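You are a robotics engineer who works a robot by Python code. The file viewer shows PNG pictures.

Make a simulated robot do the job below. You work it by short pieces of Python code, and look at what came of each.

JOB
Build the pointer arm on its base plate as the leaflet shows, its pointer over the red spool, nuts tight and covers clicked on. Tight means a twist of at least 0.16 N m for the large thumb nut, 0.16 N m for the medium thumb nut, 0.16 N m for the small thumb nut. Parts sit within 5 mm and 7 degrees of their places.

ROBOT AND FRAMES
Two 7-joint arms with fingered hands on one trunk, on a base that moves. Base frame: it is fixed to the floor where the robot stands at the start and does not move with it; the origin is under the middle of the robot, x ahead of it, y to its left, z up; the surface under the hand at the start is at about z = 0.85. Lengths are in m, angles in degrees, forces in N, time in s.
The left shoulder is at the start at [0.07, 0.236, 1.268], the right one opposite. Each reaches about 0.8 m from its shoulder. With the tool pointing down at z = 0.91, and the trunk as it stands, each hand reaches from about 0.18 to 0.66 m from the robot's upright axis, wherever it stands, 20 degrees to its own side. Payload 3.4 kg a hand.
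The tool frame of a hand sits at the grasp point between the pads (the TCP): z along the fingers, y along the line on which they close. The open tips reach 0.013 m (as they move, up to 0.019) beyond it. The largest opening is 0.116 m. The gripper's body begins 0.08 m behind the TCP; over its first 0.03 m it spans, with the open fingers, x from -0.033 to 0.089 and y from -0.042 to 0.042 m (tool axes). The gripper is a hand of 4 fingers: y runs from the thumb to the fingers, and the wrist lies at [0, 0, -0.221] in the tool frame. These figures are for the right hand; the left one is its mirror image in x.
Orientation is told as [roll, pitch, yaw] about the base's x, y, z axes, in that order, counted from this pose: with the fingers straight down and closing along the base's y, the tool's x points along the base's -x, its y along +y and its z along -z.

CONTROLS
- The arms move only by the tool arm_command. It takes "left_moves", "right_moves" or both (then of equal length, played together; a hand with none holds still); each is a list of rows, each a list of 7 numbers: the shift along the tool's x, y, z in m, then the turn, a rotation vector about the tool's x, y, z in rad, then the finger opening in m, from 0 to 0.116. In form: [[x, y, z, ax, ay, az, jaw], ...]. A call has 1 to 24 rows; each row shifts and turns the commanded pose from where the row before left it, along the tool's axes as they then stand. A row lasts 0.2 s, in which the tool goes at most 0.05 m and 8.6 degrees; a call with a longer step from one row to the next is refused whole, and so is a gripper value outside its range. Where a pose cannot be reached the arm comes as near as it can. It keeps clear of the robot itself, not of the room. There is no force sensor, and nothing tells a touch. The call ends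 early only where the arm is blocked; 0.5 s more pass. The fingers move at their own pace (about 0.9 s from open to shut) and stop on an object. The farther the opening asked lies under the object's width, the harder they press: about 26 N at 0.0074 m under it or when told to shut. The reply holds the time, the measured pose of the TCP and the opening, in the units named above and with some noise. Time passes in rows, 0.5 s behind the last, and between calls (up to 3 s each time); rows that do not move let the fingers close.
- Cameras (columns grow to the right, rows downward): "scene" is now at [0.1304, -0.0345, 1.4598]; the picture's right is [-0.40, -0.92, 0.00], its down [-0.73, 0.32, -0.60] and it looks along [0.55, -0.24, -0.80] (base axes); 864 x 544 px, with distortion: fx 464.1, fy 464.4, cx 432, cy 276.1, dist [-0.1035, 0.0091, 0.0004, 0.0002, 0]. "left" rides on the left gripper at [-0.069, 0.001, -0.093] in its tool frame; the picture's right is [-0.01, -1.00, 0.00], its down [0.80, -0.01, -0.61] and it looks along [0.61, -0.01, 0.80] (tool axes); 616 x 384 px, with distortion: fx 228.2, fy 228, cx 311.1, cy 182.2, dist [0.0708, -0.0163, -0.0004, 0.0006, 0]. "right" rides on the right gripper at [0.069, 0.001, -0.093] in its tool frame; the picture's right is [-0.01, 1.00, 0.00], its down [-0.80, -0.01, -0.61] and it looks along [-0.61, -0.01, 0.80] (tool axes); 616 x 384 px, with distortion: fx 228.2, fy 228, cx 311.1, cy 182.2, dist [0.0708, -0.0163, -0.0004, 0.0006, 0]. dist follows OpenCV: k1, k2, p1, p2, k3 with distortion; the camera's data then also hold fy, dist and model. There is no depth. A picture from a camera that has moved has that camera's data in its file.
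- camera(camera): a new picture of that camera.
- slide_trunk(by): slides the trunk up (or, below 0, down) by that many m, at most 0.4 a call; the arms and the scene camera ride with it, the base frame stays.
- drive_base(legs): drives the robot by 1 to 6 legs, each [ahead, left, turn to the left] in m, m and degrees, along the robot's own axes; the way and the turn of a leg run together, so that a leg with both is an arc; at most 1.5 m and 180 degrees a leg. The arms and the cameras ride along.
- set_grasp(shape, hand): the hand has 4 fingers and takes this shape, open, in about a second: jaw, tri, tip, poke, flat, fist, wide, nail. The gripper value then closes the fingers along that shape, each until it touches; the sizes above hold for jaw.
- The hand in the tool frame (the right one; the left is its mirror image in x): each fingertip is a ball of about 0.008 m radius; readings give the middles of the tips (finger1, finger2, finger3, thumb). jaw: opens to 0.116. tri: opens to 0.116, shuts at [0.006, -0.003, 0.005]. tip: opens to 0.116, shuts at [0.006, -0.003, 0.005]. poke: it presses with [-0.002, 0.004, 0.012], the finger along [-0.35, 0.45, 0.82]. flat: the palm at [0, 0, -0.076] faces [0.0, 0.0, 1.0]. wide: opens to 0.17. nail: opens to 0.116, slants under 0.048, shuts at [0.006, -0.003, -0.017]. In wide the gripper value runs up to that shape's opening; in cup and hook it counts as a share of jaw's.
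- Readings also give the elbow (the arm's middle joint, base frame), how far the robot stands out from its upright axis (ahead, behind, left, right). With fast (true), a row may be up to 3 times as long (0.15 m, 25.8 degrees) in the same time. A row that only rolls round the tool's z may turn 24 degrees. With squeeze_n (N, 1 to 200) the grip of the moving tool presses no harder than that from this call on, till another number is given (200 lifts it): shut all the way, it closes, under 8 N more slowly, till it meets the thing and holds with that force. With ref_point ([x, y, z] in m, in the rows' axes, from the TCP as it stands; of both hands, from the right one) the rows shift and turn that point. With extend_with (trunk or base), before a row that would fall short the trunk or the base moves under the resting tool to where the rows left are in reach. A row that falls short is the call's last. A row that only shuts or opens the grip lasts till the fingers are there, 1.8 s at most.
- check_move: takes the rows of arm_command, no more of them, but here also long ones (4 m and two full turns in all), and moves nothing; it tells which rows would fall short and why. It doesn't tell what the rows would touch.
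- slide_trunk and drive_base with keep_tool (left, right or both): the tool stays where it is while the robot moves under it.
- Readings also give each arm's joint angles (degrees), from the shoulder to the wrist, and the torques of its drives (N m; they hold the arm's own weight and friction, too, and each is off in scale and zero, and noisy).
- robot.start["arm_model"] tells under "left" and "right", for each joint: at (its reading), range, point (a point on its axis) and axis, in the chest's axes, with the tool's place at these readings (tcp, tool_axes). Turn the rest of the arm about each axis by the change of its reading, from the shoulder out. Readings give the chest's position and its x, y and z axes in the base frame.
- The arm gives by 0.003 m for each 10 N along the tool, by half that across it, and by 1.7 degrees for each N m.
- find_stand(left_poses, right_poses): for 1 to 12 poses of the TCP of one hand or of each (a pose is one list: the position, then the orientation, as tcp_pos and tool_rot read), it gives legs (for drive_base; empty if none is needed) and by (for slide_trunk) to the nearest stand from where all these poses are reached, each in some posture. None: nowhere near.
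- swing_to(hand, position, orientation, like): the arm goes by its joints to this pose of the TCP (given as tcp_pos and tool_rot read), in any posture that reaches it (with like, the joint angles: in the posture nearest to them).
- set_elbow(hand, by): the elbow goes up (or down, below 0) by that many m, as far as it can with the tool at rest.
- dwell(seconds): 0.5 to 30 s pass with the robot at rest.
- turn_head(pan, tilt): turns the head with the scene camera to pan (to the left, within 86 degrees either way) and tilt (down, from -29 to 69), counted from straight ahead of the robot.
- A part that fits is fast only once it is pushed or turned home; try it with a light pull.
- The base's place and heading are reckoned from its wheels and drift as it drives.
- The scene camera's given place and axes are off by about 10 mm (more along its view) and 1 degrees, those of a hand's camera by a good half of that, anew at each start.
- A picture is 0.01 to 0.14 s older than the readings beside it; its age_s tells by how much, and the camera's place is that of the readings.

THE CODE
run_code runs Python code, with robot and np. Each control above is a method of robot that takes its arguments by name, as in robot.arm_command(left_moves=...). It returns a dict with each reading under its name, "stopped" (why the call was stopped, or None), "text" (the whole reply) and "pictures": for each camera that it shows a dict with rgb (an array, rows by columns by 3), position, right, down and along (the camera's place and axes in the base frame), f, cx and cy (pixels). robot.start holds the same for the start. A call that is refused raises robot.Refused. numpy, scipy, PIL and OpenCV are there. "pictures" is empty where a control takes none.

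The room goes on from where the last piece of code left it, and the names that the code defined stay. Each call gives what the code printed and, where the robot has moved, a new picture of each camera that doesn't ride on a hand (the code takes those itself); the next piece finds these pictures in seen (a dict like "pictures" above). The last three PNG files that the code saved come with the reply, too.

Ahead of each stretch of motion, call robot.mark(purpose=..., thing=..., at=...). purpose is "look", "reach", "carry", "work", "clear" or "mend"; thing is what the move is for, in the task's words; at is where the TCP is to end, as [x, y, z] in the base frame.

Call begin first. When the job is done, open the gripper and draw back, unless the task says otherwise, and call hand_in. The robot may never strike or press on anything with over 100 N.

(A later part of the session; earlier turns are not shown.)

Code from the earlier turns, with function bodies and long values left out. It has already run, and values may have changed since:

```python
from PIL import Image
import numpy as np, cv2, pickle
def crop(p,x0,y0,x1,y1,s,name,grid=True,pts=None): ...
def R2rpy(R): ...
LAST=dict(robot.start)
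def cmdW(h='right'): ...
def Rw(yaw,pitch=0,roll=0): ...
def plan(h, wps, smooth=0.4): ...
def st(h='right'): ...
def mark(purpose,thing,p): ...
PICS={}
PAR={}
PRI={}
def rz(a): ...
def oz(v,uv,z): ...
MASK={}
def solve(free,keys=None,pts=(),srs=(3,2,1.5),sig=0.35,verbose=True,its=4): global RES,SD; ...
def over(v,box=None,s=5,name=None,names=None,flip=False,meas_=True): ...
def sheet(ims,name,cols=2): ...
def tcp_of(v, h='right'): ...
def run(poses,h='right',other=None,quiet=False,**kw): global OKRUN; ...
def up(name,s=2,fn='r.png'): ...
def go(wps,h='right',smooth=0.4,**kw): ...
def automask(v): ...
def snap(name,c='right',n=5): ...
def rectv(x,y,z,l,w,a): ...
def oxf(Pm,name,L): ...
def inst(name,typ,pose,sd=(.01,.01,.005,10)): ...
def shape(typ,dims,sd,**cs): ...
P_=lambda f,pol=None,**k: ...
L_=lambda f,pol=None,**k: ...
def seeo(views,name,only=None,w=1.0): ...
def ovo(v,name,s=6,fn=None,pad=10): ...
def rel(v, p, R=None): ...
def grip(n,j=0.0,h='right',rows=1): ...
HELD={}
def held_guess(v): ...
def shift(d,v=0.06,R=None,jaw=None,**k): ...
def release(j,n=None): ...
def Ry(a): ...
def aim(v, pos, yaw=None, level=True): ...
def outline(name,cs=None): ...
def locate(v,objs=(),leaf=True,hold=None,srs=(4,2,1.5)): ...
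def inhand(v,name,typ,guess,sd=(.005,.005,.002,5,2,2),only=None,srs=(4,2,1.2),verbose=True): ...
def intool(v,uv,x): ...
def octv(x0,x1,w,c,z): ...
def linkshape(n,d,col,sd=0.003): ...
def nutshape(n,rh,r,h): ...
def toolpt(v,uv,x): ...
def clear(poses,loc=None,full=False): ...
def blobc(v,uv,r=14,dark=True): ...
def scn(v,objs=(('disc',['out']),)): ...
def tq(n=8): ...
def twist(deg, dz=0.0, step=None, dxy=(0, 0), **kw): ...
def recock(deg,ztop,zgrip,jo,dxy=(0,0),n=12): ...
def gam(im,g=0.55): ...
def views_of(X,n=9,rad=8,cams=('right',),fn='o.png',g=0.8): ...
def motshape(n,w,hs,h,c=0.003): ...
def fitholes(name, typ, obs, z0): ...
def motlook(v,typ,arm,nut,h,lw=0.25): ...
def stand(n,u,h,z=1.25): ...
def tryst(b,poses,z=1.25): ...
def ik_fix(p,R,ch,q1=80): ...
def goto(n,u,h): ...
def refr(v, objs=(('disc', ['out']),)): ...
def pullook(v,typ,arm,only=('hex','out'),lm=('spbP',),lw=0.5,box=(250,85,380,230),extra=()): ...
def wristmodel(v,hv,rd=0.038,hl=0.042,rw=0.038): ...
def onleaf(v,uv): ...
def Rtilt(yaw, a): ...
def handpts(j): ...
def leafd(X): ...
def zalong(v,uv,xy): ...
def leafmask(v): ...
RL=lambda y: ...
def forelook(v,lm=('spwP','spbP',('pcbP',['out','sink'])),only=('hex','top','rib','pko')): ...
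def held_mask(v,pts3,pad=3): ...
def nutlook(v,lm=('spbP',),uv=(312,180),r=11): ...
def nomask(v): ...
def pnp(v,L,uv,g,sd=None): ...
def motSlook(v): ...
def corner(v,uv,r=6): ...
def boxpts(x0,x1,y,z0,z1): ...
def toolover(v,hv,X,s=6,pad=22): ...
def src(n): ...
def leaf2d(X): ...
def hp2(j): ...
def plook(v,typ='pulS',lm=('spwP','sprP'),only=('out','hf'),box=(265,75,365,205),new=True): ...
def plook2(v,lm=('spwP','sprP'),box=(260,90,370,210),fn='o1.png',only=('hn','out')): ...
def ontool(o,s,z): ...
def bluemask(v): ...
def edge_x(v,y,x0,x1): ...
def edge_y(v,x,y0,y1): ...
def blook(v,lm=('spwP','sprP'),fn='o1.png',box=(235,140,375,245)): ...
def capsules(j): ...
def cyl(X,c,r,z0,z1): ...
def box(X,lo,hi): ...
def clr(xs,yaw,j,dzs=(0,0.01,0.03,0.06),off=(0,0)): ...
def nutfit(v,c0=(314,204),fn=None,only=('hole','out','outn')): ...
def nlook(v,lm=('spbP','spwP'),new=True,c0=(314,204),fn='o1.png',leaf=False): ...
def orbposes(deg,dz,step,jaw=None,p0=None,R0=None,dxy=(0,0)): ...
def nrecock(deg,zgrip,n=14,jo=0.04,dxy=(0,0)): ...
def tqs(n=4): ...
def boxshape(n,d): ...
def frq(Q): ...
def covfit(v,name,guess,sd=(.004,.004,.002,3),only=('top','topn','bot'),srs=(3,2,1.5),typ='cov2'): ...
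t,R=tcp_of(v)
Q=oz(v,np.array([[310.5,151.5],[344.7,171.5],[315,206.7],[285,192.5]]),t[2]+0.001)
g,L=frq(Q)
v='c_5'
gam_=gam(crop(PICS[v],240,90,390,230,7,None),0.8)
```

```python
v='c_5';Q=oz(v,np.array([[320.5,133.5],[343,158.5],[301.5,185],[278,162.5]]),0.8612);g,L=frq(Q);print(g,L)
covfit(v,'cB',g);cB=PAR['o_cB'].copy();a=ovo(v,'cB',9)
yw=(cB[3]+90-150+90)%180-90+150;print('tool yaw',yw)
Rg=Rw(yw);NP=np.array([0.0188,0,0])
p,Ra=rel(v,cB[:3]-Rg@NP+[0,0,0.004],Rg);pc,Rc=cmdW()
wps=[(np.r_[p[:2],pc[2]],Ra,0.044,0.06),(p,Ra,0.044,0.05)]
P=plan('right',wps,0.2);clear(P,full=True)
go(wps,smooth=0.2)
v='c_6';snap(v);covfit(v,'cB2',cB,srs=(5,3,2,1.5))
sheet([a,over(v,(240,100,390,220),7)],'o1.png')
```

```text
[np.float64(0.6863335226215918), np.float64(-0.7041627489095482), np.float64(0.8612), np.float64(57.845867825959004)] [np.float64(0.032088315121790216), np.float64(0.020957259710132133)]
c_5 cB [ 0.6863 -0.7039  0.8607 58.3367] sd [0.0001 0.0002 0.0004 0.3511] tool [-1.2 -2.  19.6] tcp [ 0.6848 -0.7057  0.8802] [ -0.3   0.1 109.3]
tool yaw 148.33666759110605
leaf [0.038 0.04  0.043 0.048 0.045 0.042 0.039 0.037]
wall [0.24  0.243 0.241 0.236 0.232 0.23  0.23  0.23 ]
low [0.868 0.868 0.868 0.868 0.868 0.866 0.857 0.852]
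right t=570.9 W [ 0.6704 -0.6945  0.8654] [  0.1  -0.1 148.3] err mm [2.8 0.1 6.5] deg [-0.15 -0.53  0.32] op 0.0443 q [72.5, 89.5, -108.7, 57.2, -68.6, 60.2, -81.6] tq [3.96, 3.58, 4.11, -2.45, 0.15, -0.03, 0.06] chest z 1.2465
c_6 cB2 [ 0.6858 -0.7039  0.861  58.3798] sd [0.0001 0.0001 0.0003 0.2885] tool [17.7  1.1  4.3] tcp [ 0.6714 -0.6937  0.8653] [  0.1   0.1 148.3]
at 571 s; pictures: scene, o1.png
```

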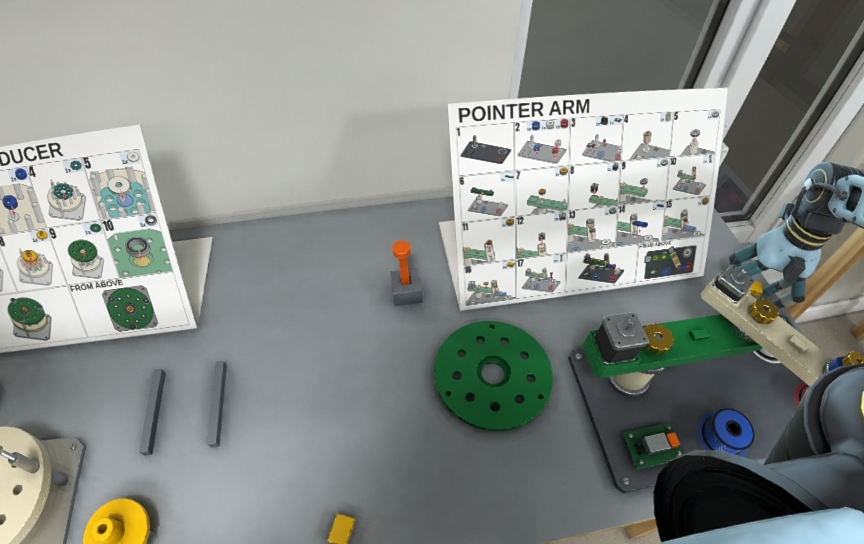

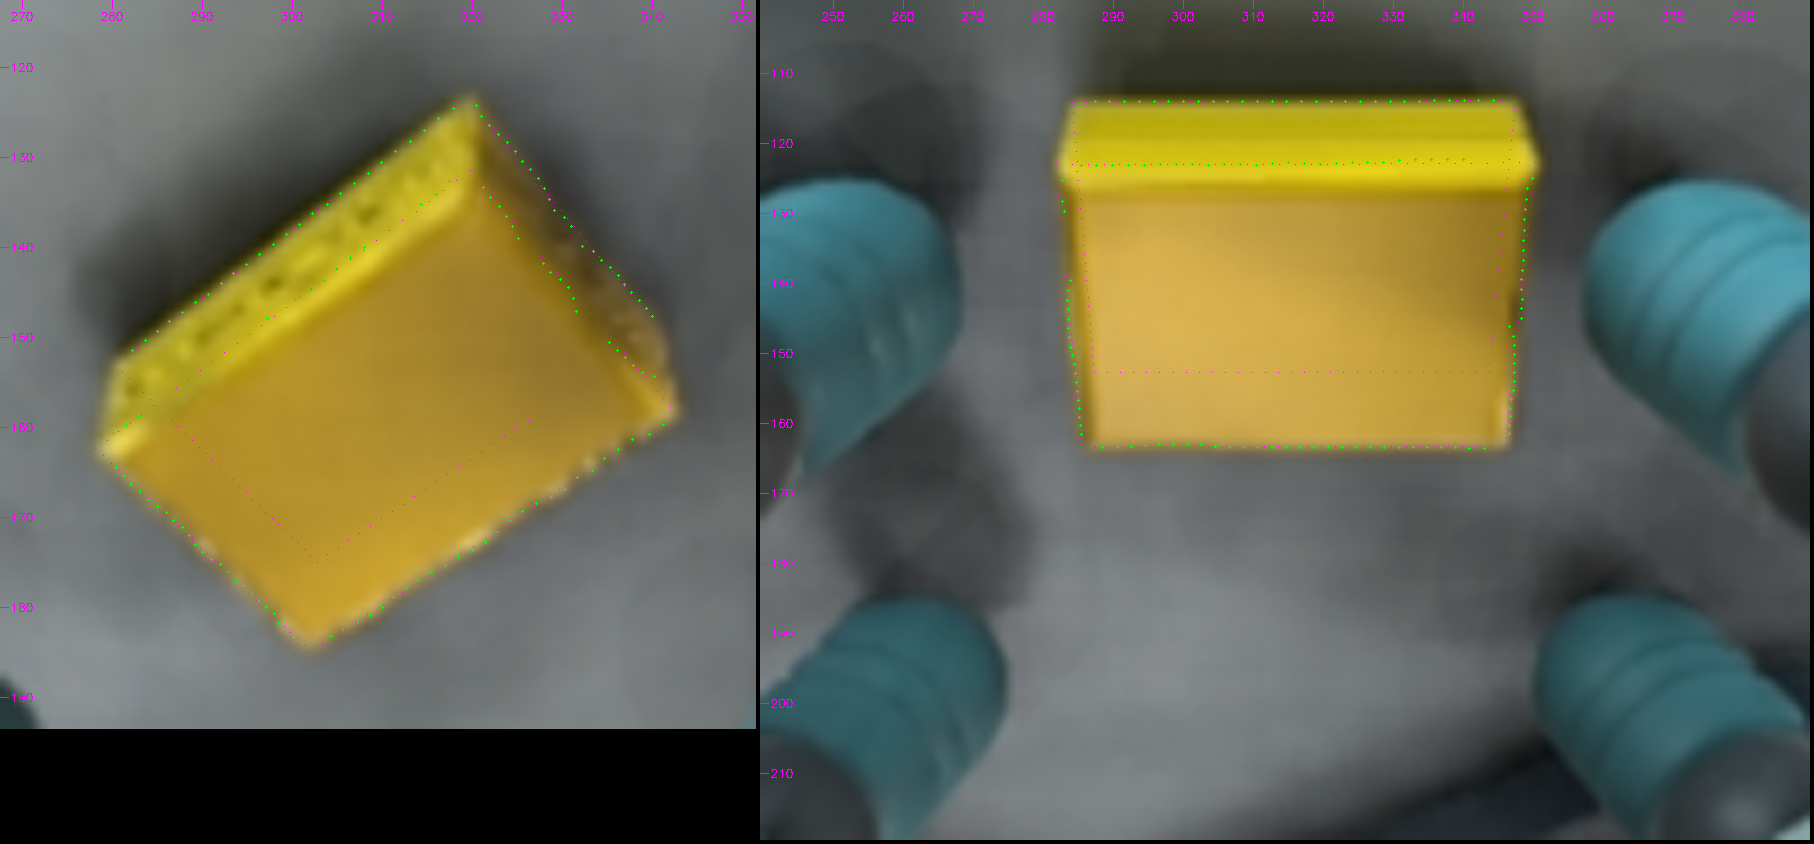

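```python
t,R=tcp_of('c_6')
shift(R@np.array([-0.001,0.001,0])+[0,0,-0.0038],0.03)
grip(16)
v='c_7';snap(v)
inhand(v,'H','cov2',[*PAR['o_cB2'],0,0],sd=(.003,.003,.002,3,2,2),only=('top','topn','bot'),srs=(4,3,2,1.5))
sheet([over(v,(255,100,375,200),7),crop(PICS[v],255,100,375,200,7,None)],'o2.png')
```

```text
right t=571.8 W [ 0.6702 -0.6954  0.8632] [  0.2   0.1 148.3] err mm [ 4.  -0.4  8.1] deg [-0.34 -0.65  0.33] op 0.0448 q [72.1, 89.4, -108.9, 57.1, -68.4, 59.7, -81.7] tq [2.89, 3.8, 3.08, -1.55, 0.21, 0.3, 0.1] chest z 1.2479
right t=572.7 W [ 0.6685 -0.6951  0.8629] [  0.1   0.2 148.2] err mm [ 2.4 -0.2  7.8] deg [-0.31 -0.79  0.22] op 0.0312 q [72.1, 89.6, -108.9, 57.4, -68.3, 59.5, -81.7] tq [3.98, 3.42, 3.47, -1.3, 0.15, 0.1, 0.11] chest z 1.2479
 tips [[0.0185, 0.0239, 0.0046], [-0.0185, 0.0218, 0.0034], [-0.019, -0.0238, 0.0042], [0.019, -0.0236, 0.0041]]
in hand c_7 tool xyz mm [19.11  0.04  2.59] world [ 0.6854 -0.704   0.8594 58.1467 -0.1114 -0.327 ] sd [0.0002 0.0002 0.0003 0.7389 1.194  0.8436] res 0.04
at 573 s; pictures: scene, o2.png
```

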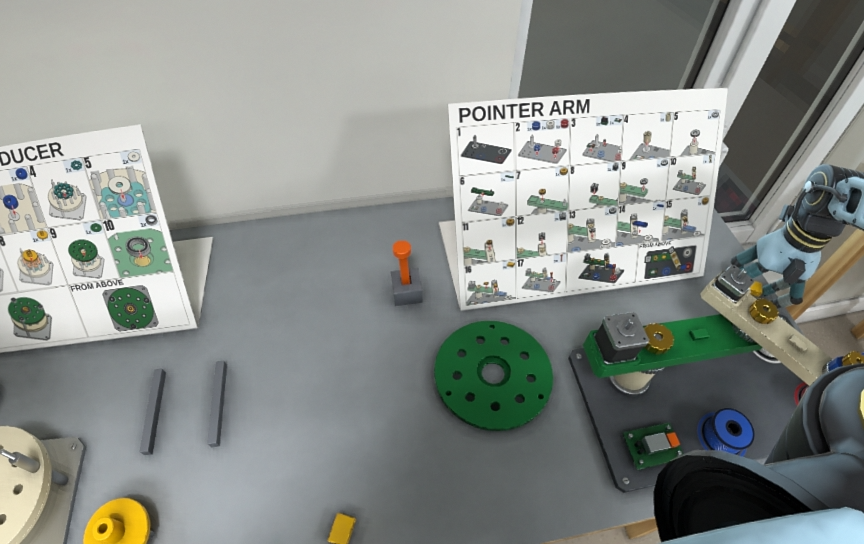

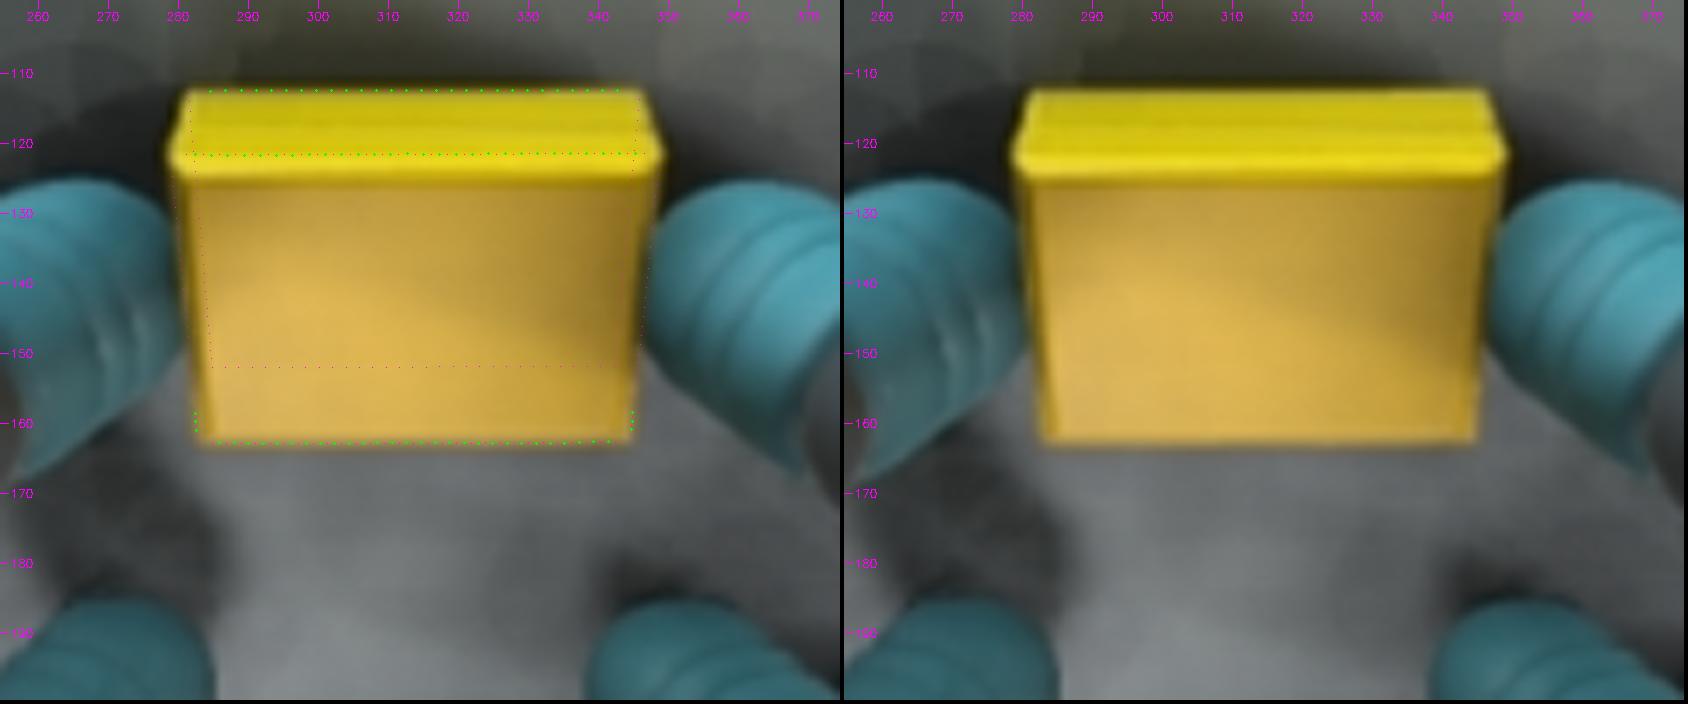

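```python
v='c_8';snap(v);r=PICS[v]['read'];print({k:r[k] for k in r if k.startswith('right') or k=='time'})
sheet([crop(PICS[v],220,90,420,250,6,None)],'o1.png')
```

```text
{'time': 572.7, 'right_tcp_pos': [0.5486, -0.7899, 0.8629], 'right_tool_rot': [0.1, 0.2, 139.1], 'right_opening': 0.0312, 'right_shape': 'jaw', 'right_fingertips': [[0.0185, 0.0239, 0.0046], [-0.0185, 0.0218, 0.0034], [-0.019, -0.0238, 0.0042], [0.019, -0.0236, 0.0041]], 'right_joint angles': [72.1, 89.6, -108.9, 57.4, -68.3, 59.5, -81.7], 'right_joint torques': [3.98, 3.42, 3.47, -1.3, 0.15, 0.1, 0.11], 'right_elbow': [0.337, -0.6238, 1.2286], "right joints allow a turn about the tool's z of": [250.0, -90.0]}
at 573 s; pictures: o1.png
```

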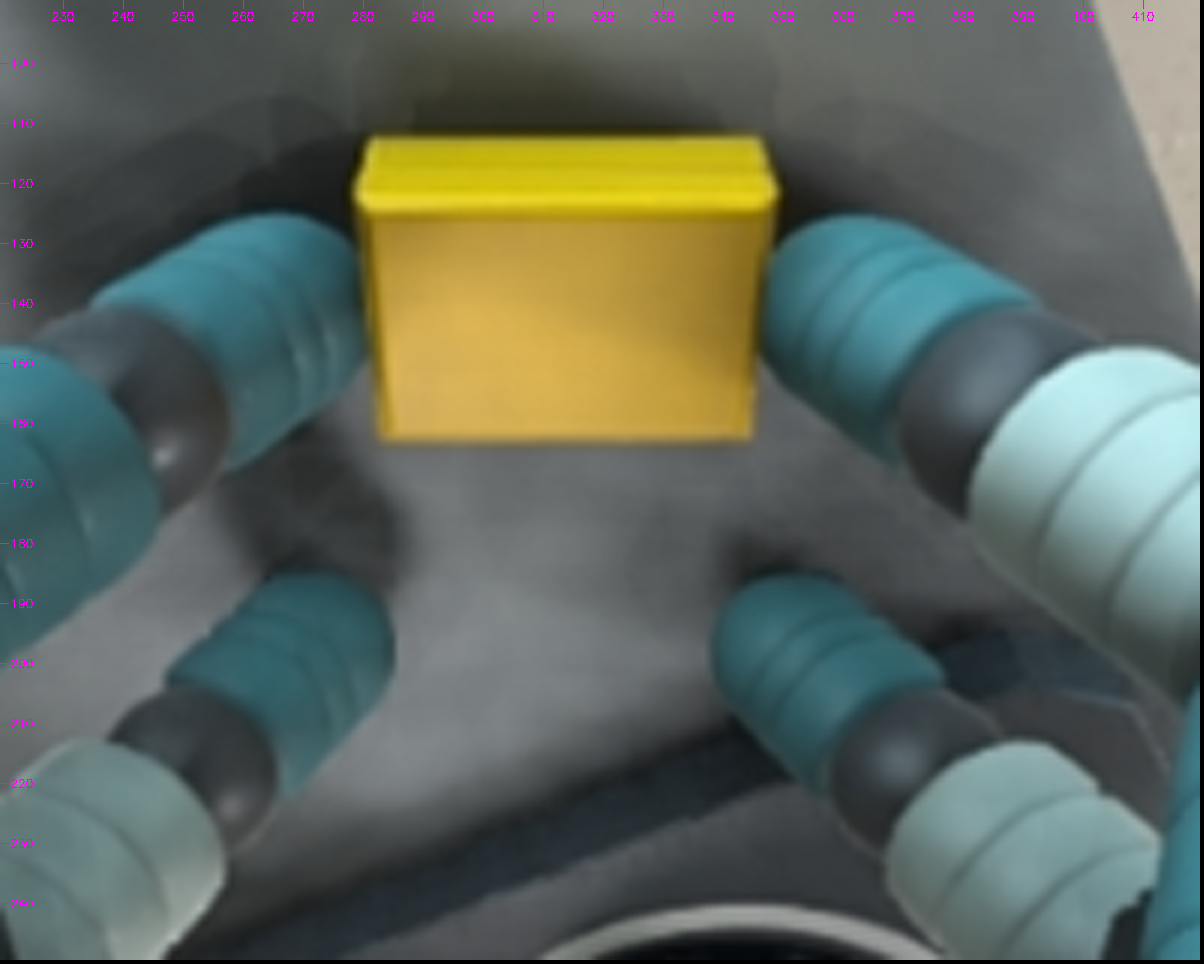

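```python
mark('carry','yellow cover',[0.553,-0.485,0.969])
pc,Rc=cmdW()
run([(pc+[0,0,z],Rc,0) for z in (0.0015,0.003,0.003,0.003,0.006,0.012)])
v='c_9';snap(v);print(LAST['right_fingertips'])
inhand(v,'H','cov2',held_guess(v),sd=(.003,.003,.002,3,3,3),only=('top','topn','bot'),srs=(3,2,1.5))
sheet([crop(PICS[v],220,90,420,250,6,None)],'o2.png')
```

```text
right t=574.5 W [ 0.6682 -0.6946  0.8734] [  0.2   0.  148.2] err mm [2.  0.4 6.3] deg [-0.29 -0.56  0.23] op 0.0201 q [73.1, 91.2, -107.3, 59.1, -70.6, 61.4, -80.7] tq [4.63, 4.06, 4.83, -2.44, 0.08, 0.13, 0.08] chest z 1.2466
[[0.0189, 0.0208, 0.0033], [-0.0197, 0.005, 0.0037], [-0.019, -0.006, 0.0034], [0.0187, -0.0206, 0.0035]]
in hand c_9 tool xyz mm [20.48  0.03  0.72] world [ 0.6877 -0.7047  0.8719 58.1388  3.4766  6.0772] sd [0.0016 0.0025 0.0003 0.7402 1.3956 0.9718] res 0.05
at 575 s; pictures: scene, o2.png
```

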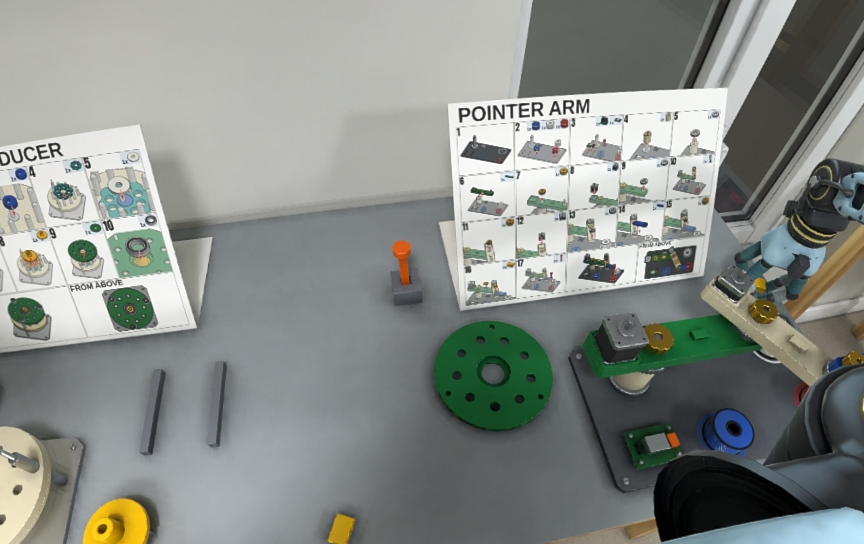

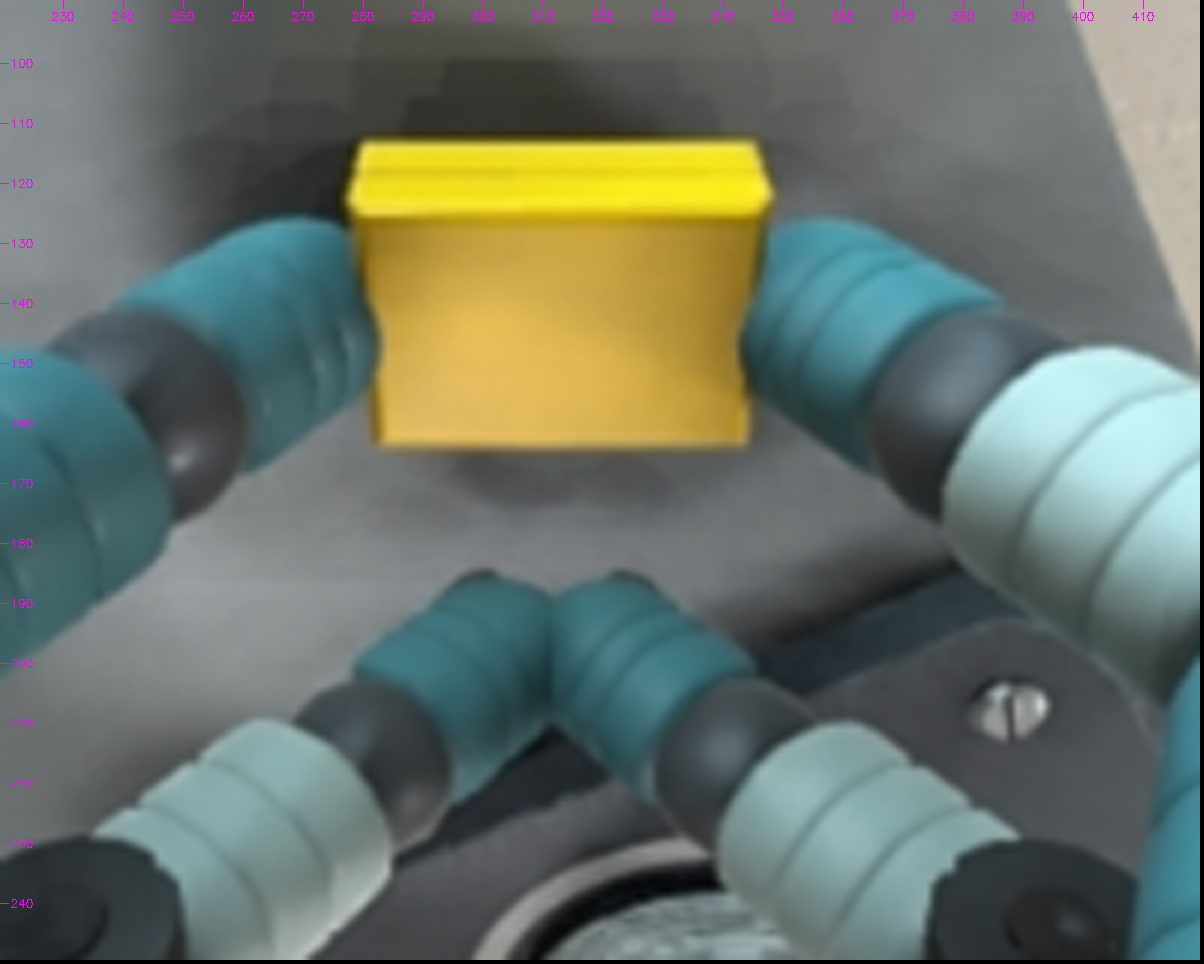

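```python
automask('c_7');inhand('c_7','H','cov2',[*PAR['o_cB2'],0,0],sd=(.003,.003,.002,3,0.3,0.3),only=('top','topn','bot'),srs=(4,3,2,1.5))
HELD['p']=HELD['p']+[0,-0.0003,-0.0008];HC=dict(HELD)
ribU=oxf(PAR,'armP',np.array([[0.064,0,0]]))[0];print(ribU)
Rt=rz(89.7)@HELD['R'].T;print(R2rpy(Rt))
tg=np.r_[ribU[:2],1.022]-Rt@HELD['p']+[-0.001,0.001,-0.004]
pc,Rc=cmdW()
wps=[(pc+[-0.003,0,0.10],Rc,0,0.22),((0.64,-0.665,1.045),Rw(156),0,0.24),((tg[0]+0.005,tg[1]-0.02,1.05),Rt,0,0.22),(tg,Rt,0,0.1)]
P=plan('right',wps,0.4);print(len(P));clear(P);print(np.array([p for p,R,j in P]).round(3))
go(wps)
v='c_10';snap(v);scn('S46');up(v,2,'o1.png')
```

```text
in hand c_7 tool xyz mm [19.11  0.03  2.64] world [ 0.6854 -0.704   0.8594 58.1817 -0.0398 -0.0714] sd [0.0001 0.0001 0.0003 0.293  0.2874 0.2722] res 0.04
[ 0.5721 -0.4852  0.9556]
[  0.1085   0.1832 179.6676]
13
min leaf 0.053 wall 0.232
[[ 0.666 -0.695  0.878]
 [ 0.665 -0.695  0.907]
 [ 0.663 -0.694  0.947]
 [ 0.656 -0.686  0.987]
 [ 0.645 -0.67   1.023]
 [ 0.63  -0.645  1.043]
 [ 0.612 -0.611  1.047]
 [ 0.594 -0.575  1.048]
 [ 0.575 -0.54   1.049]
 [ 0.561 -0.511  1.045]
 [ 0.554 -0.494  1.035]
 [ 0.553 -0.487  1.024]
 [ 0.552 -0.484  1.02 ]]
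right t=578.3 W [ 0.5509 -0.4855  1.025 ] [  0.3   0.7 179.8] err mm [-1.1 -1.2  5.2] deg [-0.19 -0.52  0.13] op 0.0201 q [87.6, 129.0, -88.5, 135.2, -89.7, 88.0, -68.9] tq [-0.79, 0.44, 5.12, -0.7, 0.06, -0.03, 0.06] chest z 1.2467
at 578 s; pictures: scene, o1.png
```

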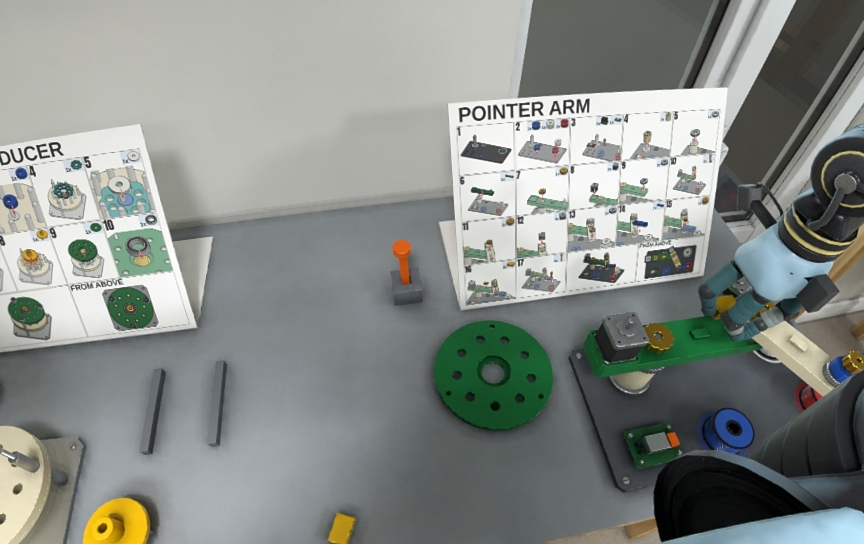

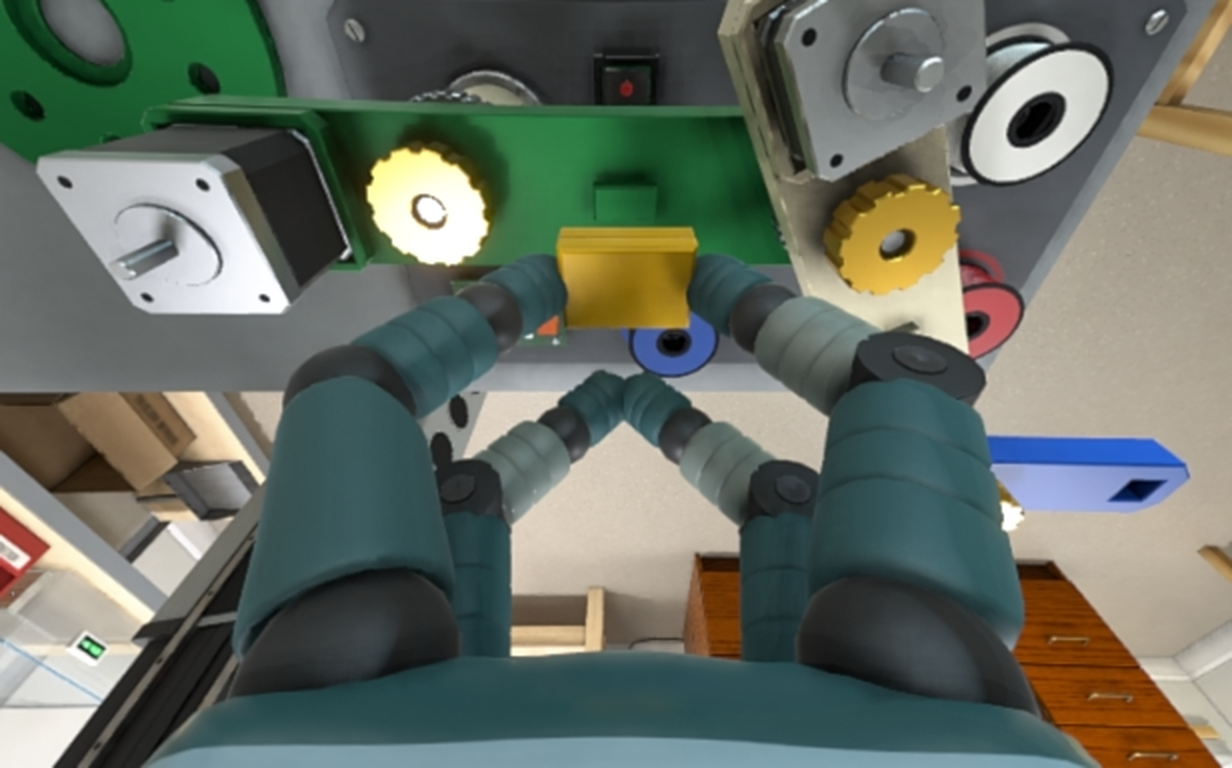

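```python
v='c_10'
def covmask(v):
    automask(v);m=MASK[v].copy();m[105:168,277:351]=False;m[128:160,277:284]=True;m[128:160,343:351]=True;MASK[v]=m
def covhand(v,verbose=True):
    covmask(v);inhand(v,'H','cov2',held_guess(v),sd=(.001,.001,.001,2,1,1),only=('top','topn','bot'),srs=(2,1.5,1.2),verbose=verbose)
HELD.update(HC);covhand(v)
PRI['v_'+v]=(np.zeros(6),np.array([.002]*6));locate(v,('spwP','spbP','nutLP','nutMP'),leaf=False,hold=3,srs=(6,4,2,1.5))
covhand(v)
a=over(v,(265,70,365,175),9,None,['armP.rib','armP.ribb','H.top','H.bot'])
sheet([a,gam(crop(PICS[v],265,70,365,175,9,None),0.55)],'o2.png')
over(v,(150,0,560,200),3,'p2.png',['armP.top','armP.bot','armP.rib','nutLP.hole','nutLP.out','nutMP.hole','nutMP.out','spwP.lab','spbP.lab'])
print(PAR['d_arm'])
```

```text
in hand c_10 tool xyz mm [18.95 -0.45  2.23] world [ 0.5705 -0.4844  1.0224 89.6572 -1.2274 -0.7003] sd [0.0002 0.0001 0.0003 0.3944 0.7291 0.9263] res 0.2
c_10 leaf pts 0 corr [ 1.5 -2.2  0.5  2.7  5.9 -0.3] sd [0.12 0.11 0.08 0.45 0.64 0.4 ] res {'spwP.lab': 0.2, 'spwP.hub': 0.16, 'spbP.lab': 0.12, 'spbP.hub': 0.21, 'nutLP.hole': 0.37, 'nutLP.out': 0.26, 'nutLP.outn': 0.51, 'nutMP.hole': 0.5, 'nutMP.out': 0.56, 'nutMP.outn': 0.32}
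in hand c_10 tool xyz mm [18.82 -0.5   2.34] world [ 0.5717 -0.4861  1.0231 90.0156 -1.8838 -0.6033] sd [0.0002 0.0001 0.0003 0.4014 0.734  0.9021] res 0.17
[ 0.024   0.0513  0.021   0.1406  0.018   0.0264  0.0398  0.064   0.022   0.01    0.007  -0.0559  0.0504  0.0068  0.1618  0.0429]
at 578 s; pictures: o2.png, p2.png
```

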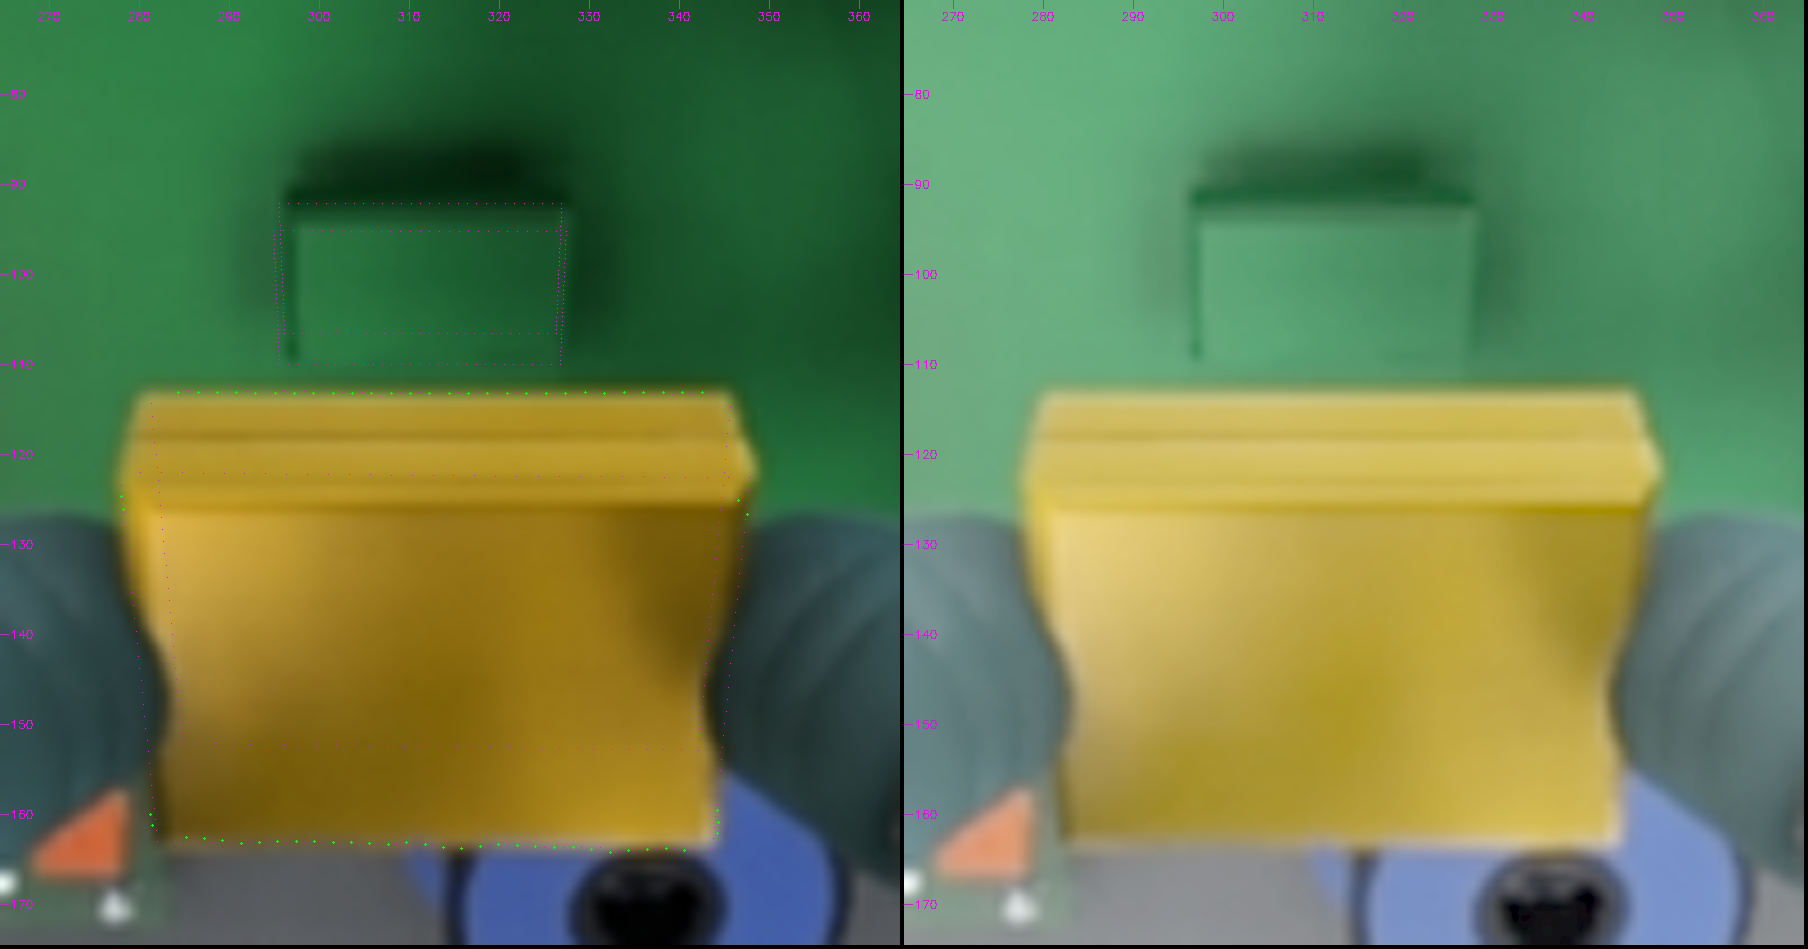

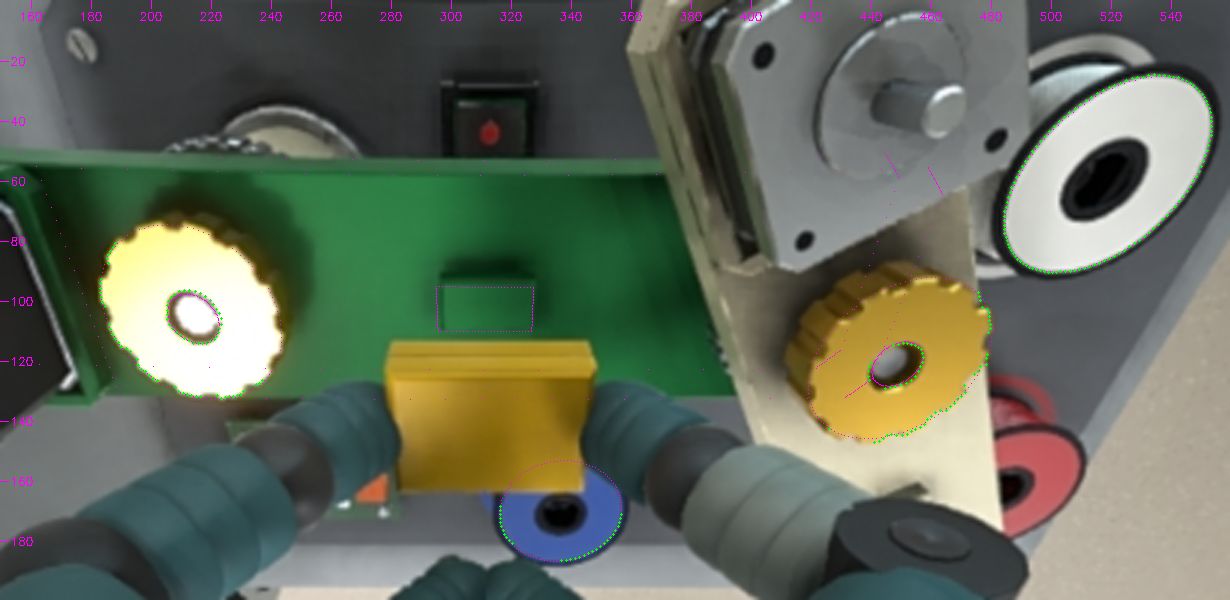

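```python
v='c_10'
print('near base',oz(v,np.array([[296.6,90.2],[328,90.3]]),0.9556))
print('top',oz(v,np.array([[296.2,92.5],[328.4,92.6],[327.5,110],[296.6,109.8]]),0.9602))
g=cv2.cvtColor(PICS[v]['rgb'],cv2.COLOR_RGB2GRAY).astype(float)
print(np.c_[np.arange(86,113),g[86:113,300:322].mean(1).round(1)].T)
print(np.c_[np.arange(292,333),g[96:108,292:333].mean(0).round(1)].T)
shape('rib',[0.022,0.012,0.005],[.001,.001,.001],top=P_(lambda d:rectv(0,0,d[2],d[0],d[1],0),None),base=P_(lambda d:rectv(0,0,0,d[0],d[1],0),None,side='near',opt=1))
shape('bar',[0.0505,0.021],[.001,.001],far=L_(lambda d:[[0.03,-d[0]/2,-.0008],[-0.04,-d[0]/2,-.0008]],None),near=L_(lambda d:[[0.03,d[0]/2,-d[1]+.0008],[-0.04,d[0]/2,-d[1]+.0008]],None),neart=L_(lambda d:[[0.03,d[0]/2,-.0008],[-0.04,d[0]/2,-.0008]],None))
print('link near bottom',oz(v,np.array([[262,51.5],[355,52.5]]),0.9354),'near top',oz(v,np.array([[262,56.5],[355,57.5]]),0.9548),'far',oz(v,np.array([[255,131.5],[385,132]]),0.9548))
```

```text
near base [[ 0.5784 -0.475   0.9556]
 [ 0.5783 -0.4969  0.9556]]
top [[ 0.5782 -0.475   0.9602]
 [ 0.578  -0.4969  0.9602]
 [ 0.5662 -0.4968  0.9602]
 [ 0.5664 -0.4747  0.9602]]
[[ 86.   87.   88.   89.   90.   91.   92.   93.   94.   95.   96.   97.   98.   99.  100.  101.  102.  103.  104.  105.  106.  107.  108.  109.
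  110.  111.  112. ]
 [ 39.2  33.   30.   28.1  27.3  29.1  36.7  51.   60.   72.8  75.4  75.2  75.4  75.2  74.8  75.6  76.6  77.7  78.6  79.8  80.9  81.5  81.5  80.2
   79.3  79.   79.6]]
[[292.  293.  294.  295.  296.  297.  298.  299.  300.  301.  302.  303.  304.  305.  306.  307.  308.  309.  310.  311.  312.  313.  314.  315.
  316.  317.  318.  319.  320.  321.  322.  323.  324.  325.  326.  327.  328.  329.  330.  331.  332. ]
 [ 83.   80.9  80.2  79.2  72.   67.2  86.6  89.6  88.8  88.3  87.5  86.9  86.   84.8  83.5  82.3  81.   79.   77.8  76.6  75.3  73.8  72.8  71.4
   69.9  68.8  67.8  66.7  65.5  64.4  64.1  63.2  62.2  62.1  61.3  57.7  46.1  42.2  43.7  44.4  46.2]]
link near bottom [[ 0.5986 -0.4504  0.9354]
 [ 0.5977 -0.5162  0.9354]] near top [[ 0.5985 -0.4537  0.9548]
 [ 0.5977 -0.5134  0.9548]] far [[ 0.5474 -0.4409  0.9548]
 [ 0.5465 -0.5427  0.9548]]
at 578 s; pictures: none, as the robot has not moved
```

```python
v='c_10';automask(v);MASK[v]=MASK[v]|held_mask(v,outline('H'),2)
inst('barU','bar',[0.5725,-0.4859,0.9556,89.4],sd=(.001,1e-5,1e-5,1))
shape('bar',[0.0511,0.021],[.001,.001],far=L_(lambda d:[[0.03,d[0]/2,-.0008],[-0.03,d[0]/2,-.0008]],None),near=L_(lambda d:[[0.03,-d[0]/2,-d[1]+.0008],[-0.03,-d[0]/2,-d[1]+.0008]],None),neart=L_(lambda d:[[0.03,-d[0]/2,-.0008],[-0.03,-d[0]/2,-.0008]],None))
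inst('barU','bar',[0.5725,-0.4859,0.9556,89.4],sd=(.001,1e-5,1e-5,1))
ks=seeo(v,'barU',['near','neart']);solve(['o_barU'],keys=ks,srs=(2,1.5))
inst('nutL2','nutL',PAR['o_nutLP'],sd=(.002,.002,.0003,.01));ks=seeo(v,'nutL2',['hole','out','outn']);solve(['o_nutL2'],keys=ks,srs=(2,1.5))
RIB=np.array([0.5723,-0.4859]);inst('ribU','rib',[*RIB,0.9556,89.4])
covhand(v)
p,Ra=aim(v,[*RIB,0.9748],yaw=89.4,level=False);pc,Rc=cmdW()
go([(np.r_[p[:2],p[2]+0.015],Ra,0,0.09),(p,Ra,0,0.04)],smooth=0.2)
def ulook(v,fn='o1.png'):
    snap(v);covhand(v,False);PRI['v_'+v]=(np.zeros(6),np.array([.002]*6))
    if 'v_c_10' in PAR:PAR['v_'+v][3:]=PAR['v_c_10'][3:];PRI['v_'+v]=(np.r_[0.0015,-0.002,0.0005,PAR['v_c_10'][3:]],np.array([.002]*3+[.0015]*3))
    locate(v,('nutL2',('barU',['near','neart'])),leaf=False,hold=3,srs=(6,4,2,1.5));covhand(v)
    print('tips',LAST['right_fingertips'])
    over(v,(110,20,520,200),4,fn,['barU.near','barU.neart','barU.far','nutL2.hole','nutL2.out','H.top','H.bot','ribU.top'])
ulook('c_11')
```

```text
med|r| {'c_10': 0.17}
o_barU [ 0.5725 -0.4859  0.9556 89.2485] sd [0.     0.     0.     0.1308]
med|r| {'c_10': 0.39}
o_nutL2 [ 0.5726 -0.4213  0.9705  0.    ] sd [0.0001 0.0001 0.0003 0.01  ]
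in hand c_10 tool xyz mm [18.67 -0.47  2.37] world [ 0.5715 -0.4861  1.023  90.3019 -2.374  -1.5951] sd [0.0002 0.0001 0.0003 0.4051 0.7277 0.7998] res 0.15
right t=579.7 W [ 0.5515 -0.4847  0.9755] [  0.3   0.5 179.3] err mm [-1.3 -0.9  4. ] deg [-0.19 -0.31  0.5 ] op 0.0201 q [85.8, 127.2, -98.3, 134.1, -96.8, 79.5, -67.3] tq [-0.5, 0.35, 4.97, 0.45, 0.02, -0.03, 0.09] chest z 1.2467
c_11 leaf pts 0 corr [ 0.5 -2.   0.2  2.3  6.6 -2.8] sd [0.17 0.25 0.28 1.44 1.32 0.9 ] res {'nutL2.hole': 0.88, 'nutL2.out': 0.14, 'nutL2.outn': 0.52, 'barU.near': 0.17, 'barU.neart': 0.28}
in hand c_11 tool xyz mm [18.91 -0.36  1.72] world [ 0.572  -0.4848  0.9737 89.8396 -1.0229 -1.2454] sd [0.0001 0.0001 0.0003 0.3718 0.6829 0.5912] res 0.07
tips [[0.0189, 0.0208, 0.0033], [-0.0197, 0.005, 0.0037], [-0.019, -0.006, 0.0034], [0.0187, -0.0206, 0.0035]]
at 580 s; pictures: scene, o1.png
```

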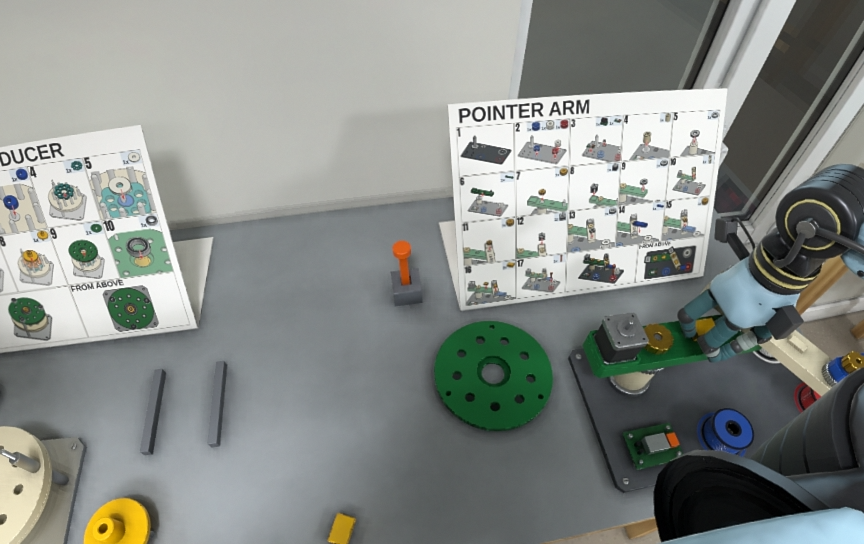

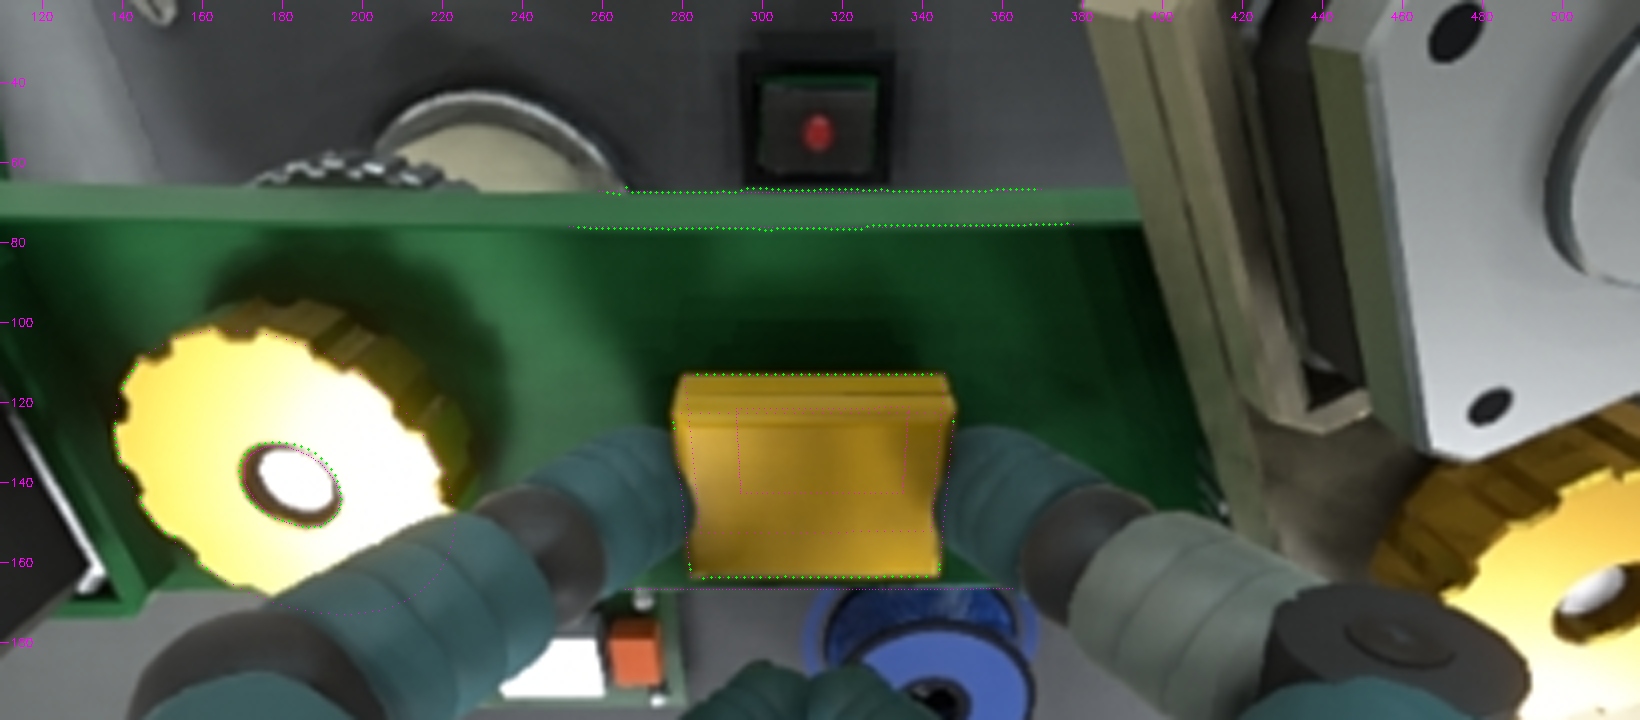

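```python
pc,Rc=cmdW()
go([(pc+[0.0002,-0.0009,-0.0003],Rc,0,0.01),(pc+[0.0002,-0.0009,-0.0052],Rc,0,0.02)],smooth=0.2)
ulook('c_12','o2.png')
```

```text
right t=580.6 W [ 0.553  -0.4851  0.972 ] [  0.3   0.6 179.3] err mm [ 0.  -0.3  5.7] deg [-0.19 -0.41  0.5 ] op 0.0201 q [85.5, 127.0, -99.0, 133.7, -97.3, 78.6, -67.4] tq [-0.73, 0.91, 4.76, 0.21, 0.06, -0.07, 0.05] chest z 1.2467
c_12 leaf pts 0 corr [-0.4 -1.5 -0.6  1.8  5.9 -3. ] sd [0.17 0.29 0.33 1.45 1.32 0.96] res {'nutL2.hole': 0.75, 'nutL2.out': 0.45, 'nutL2.outn': 0.67, 'barU.near': 0.17, 'barU.neart': 0.19}
in hand c_12 tool xyz mm [19.04 -0.25  1.18] world [ 0.5724 -0.4863  0.9709 89.5049 -0.2166 -1.3946] sd [0.0001 0.0001 0.0003 0.3519 0.6642 0.5424] res 0.08
tips [[0.0189, 0.0208, 0.0033], [-0.0197, 0.005, 0.0037], [-0.019, -0.006, 0.0034], [0.0187, -0.0206, 0.0035]]
at 581 s; pictures: scene, o2.png
```

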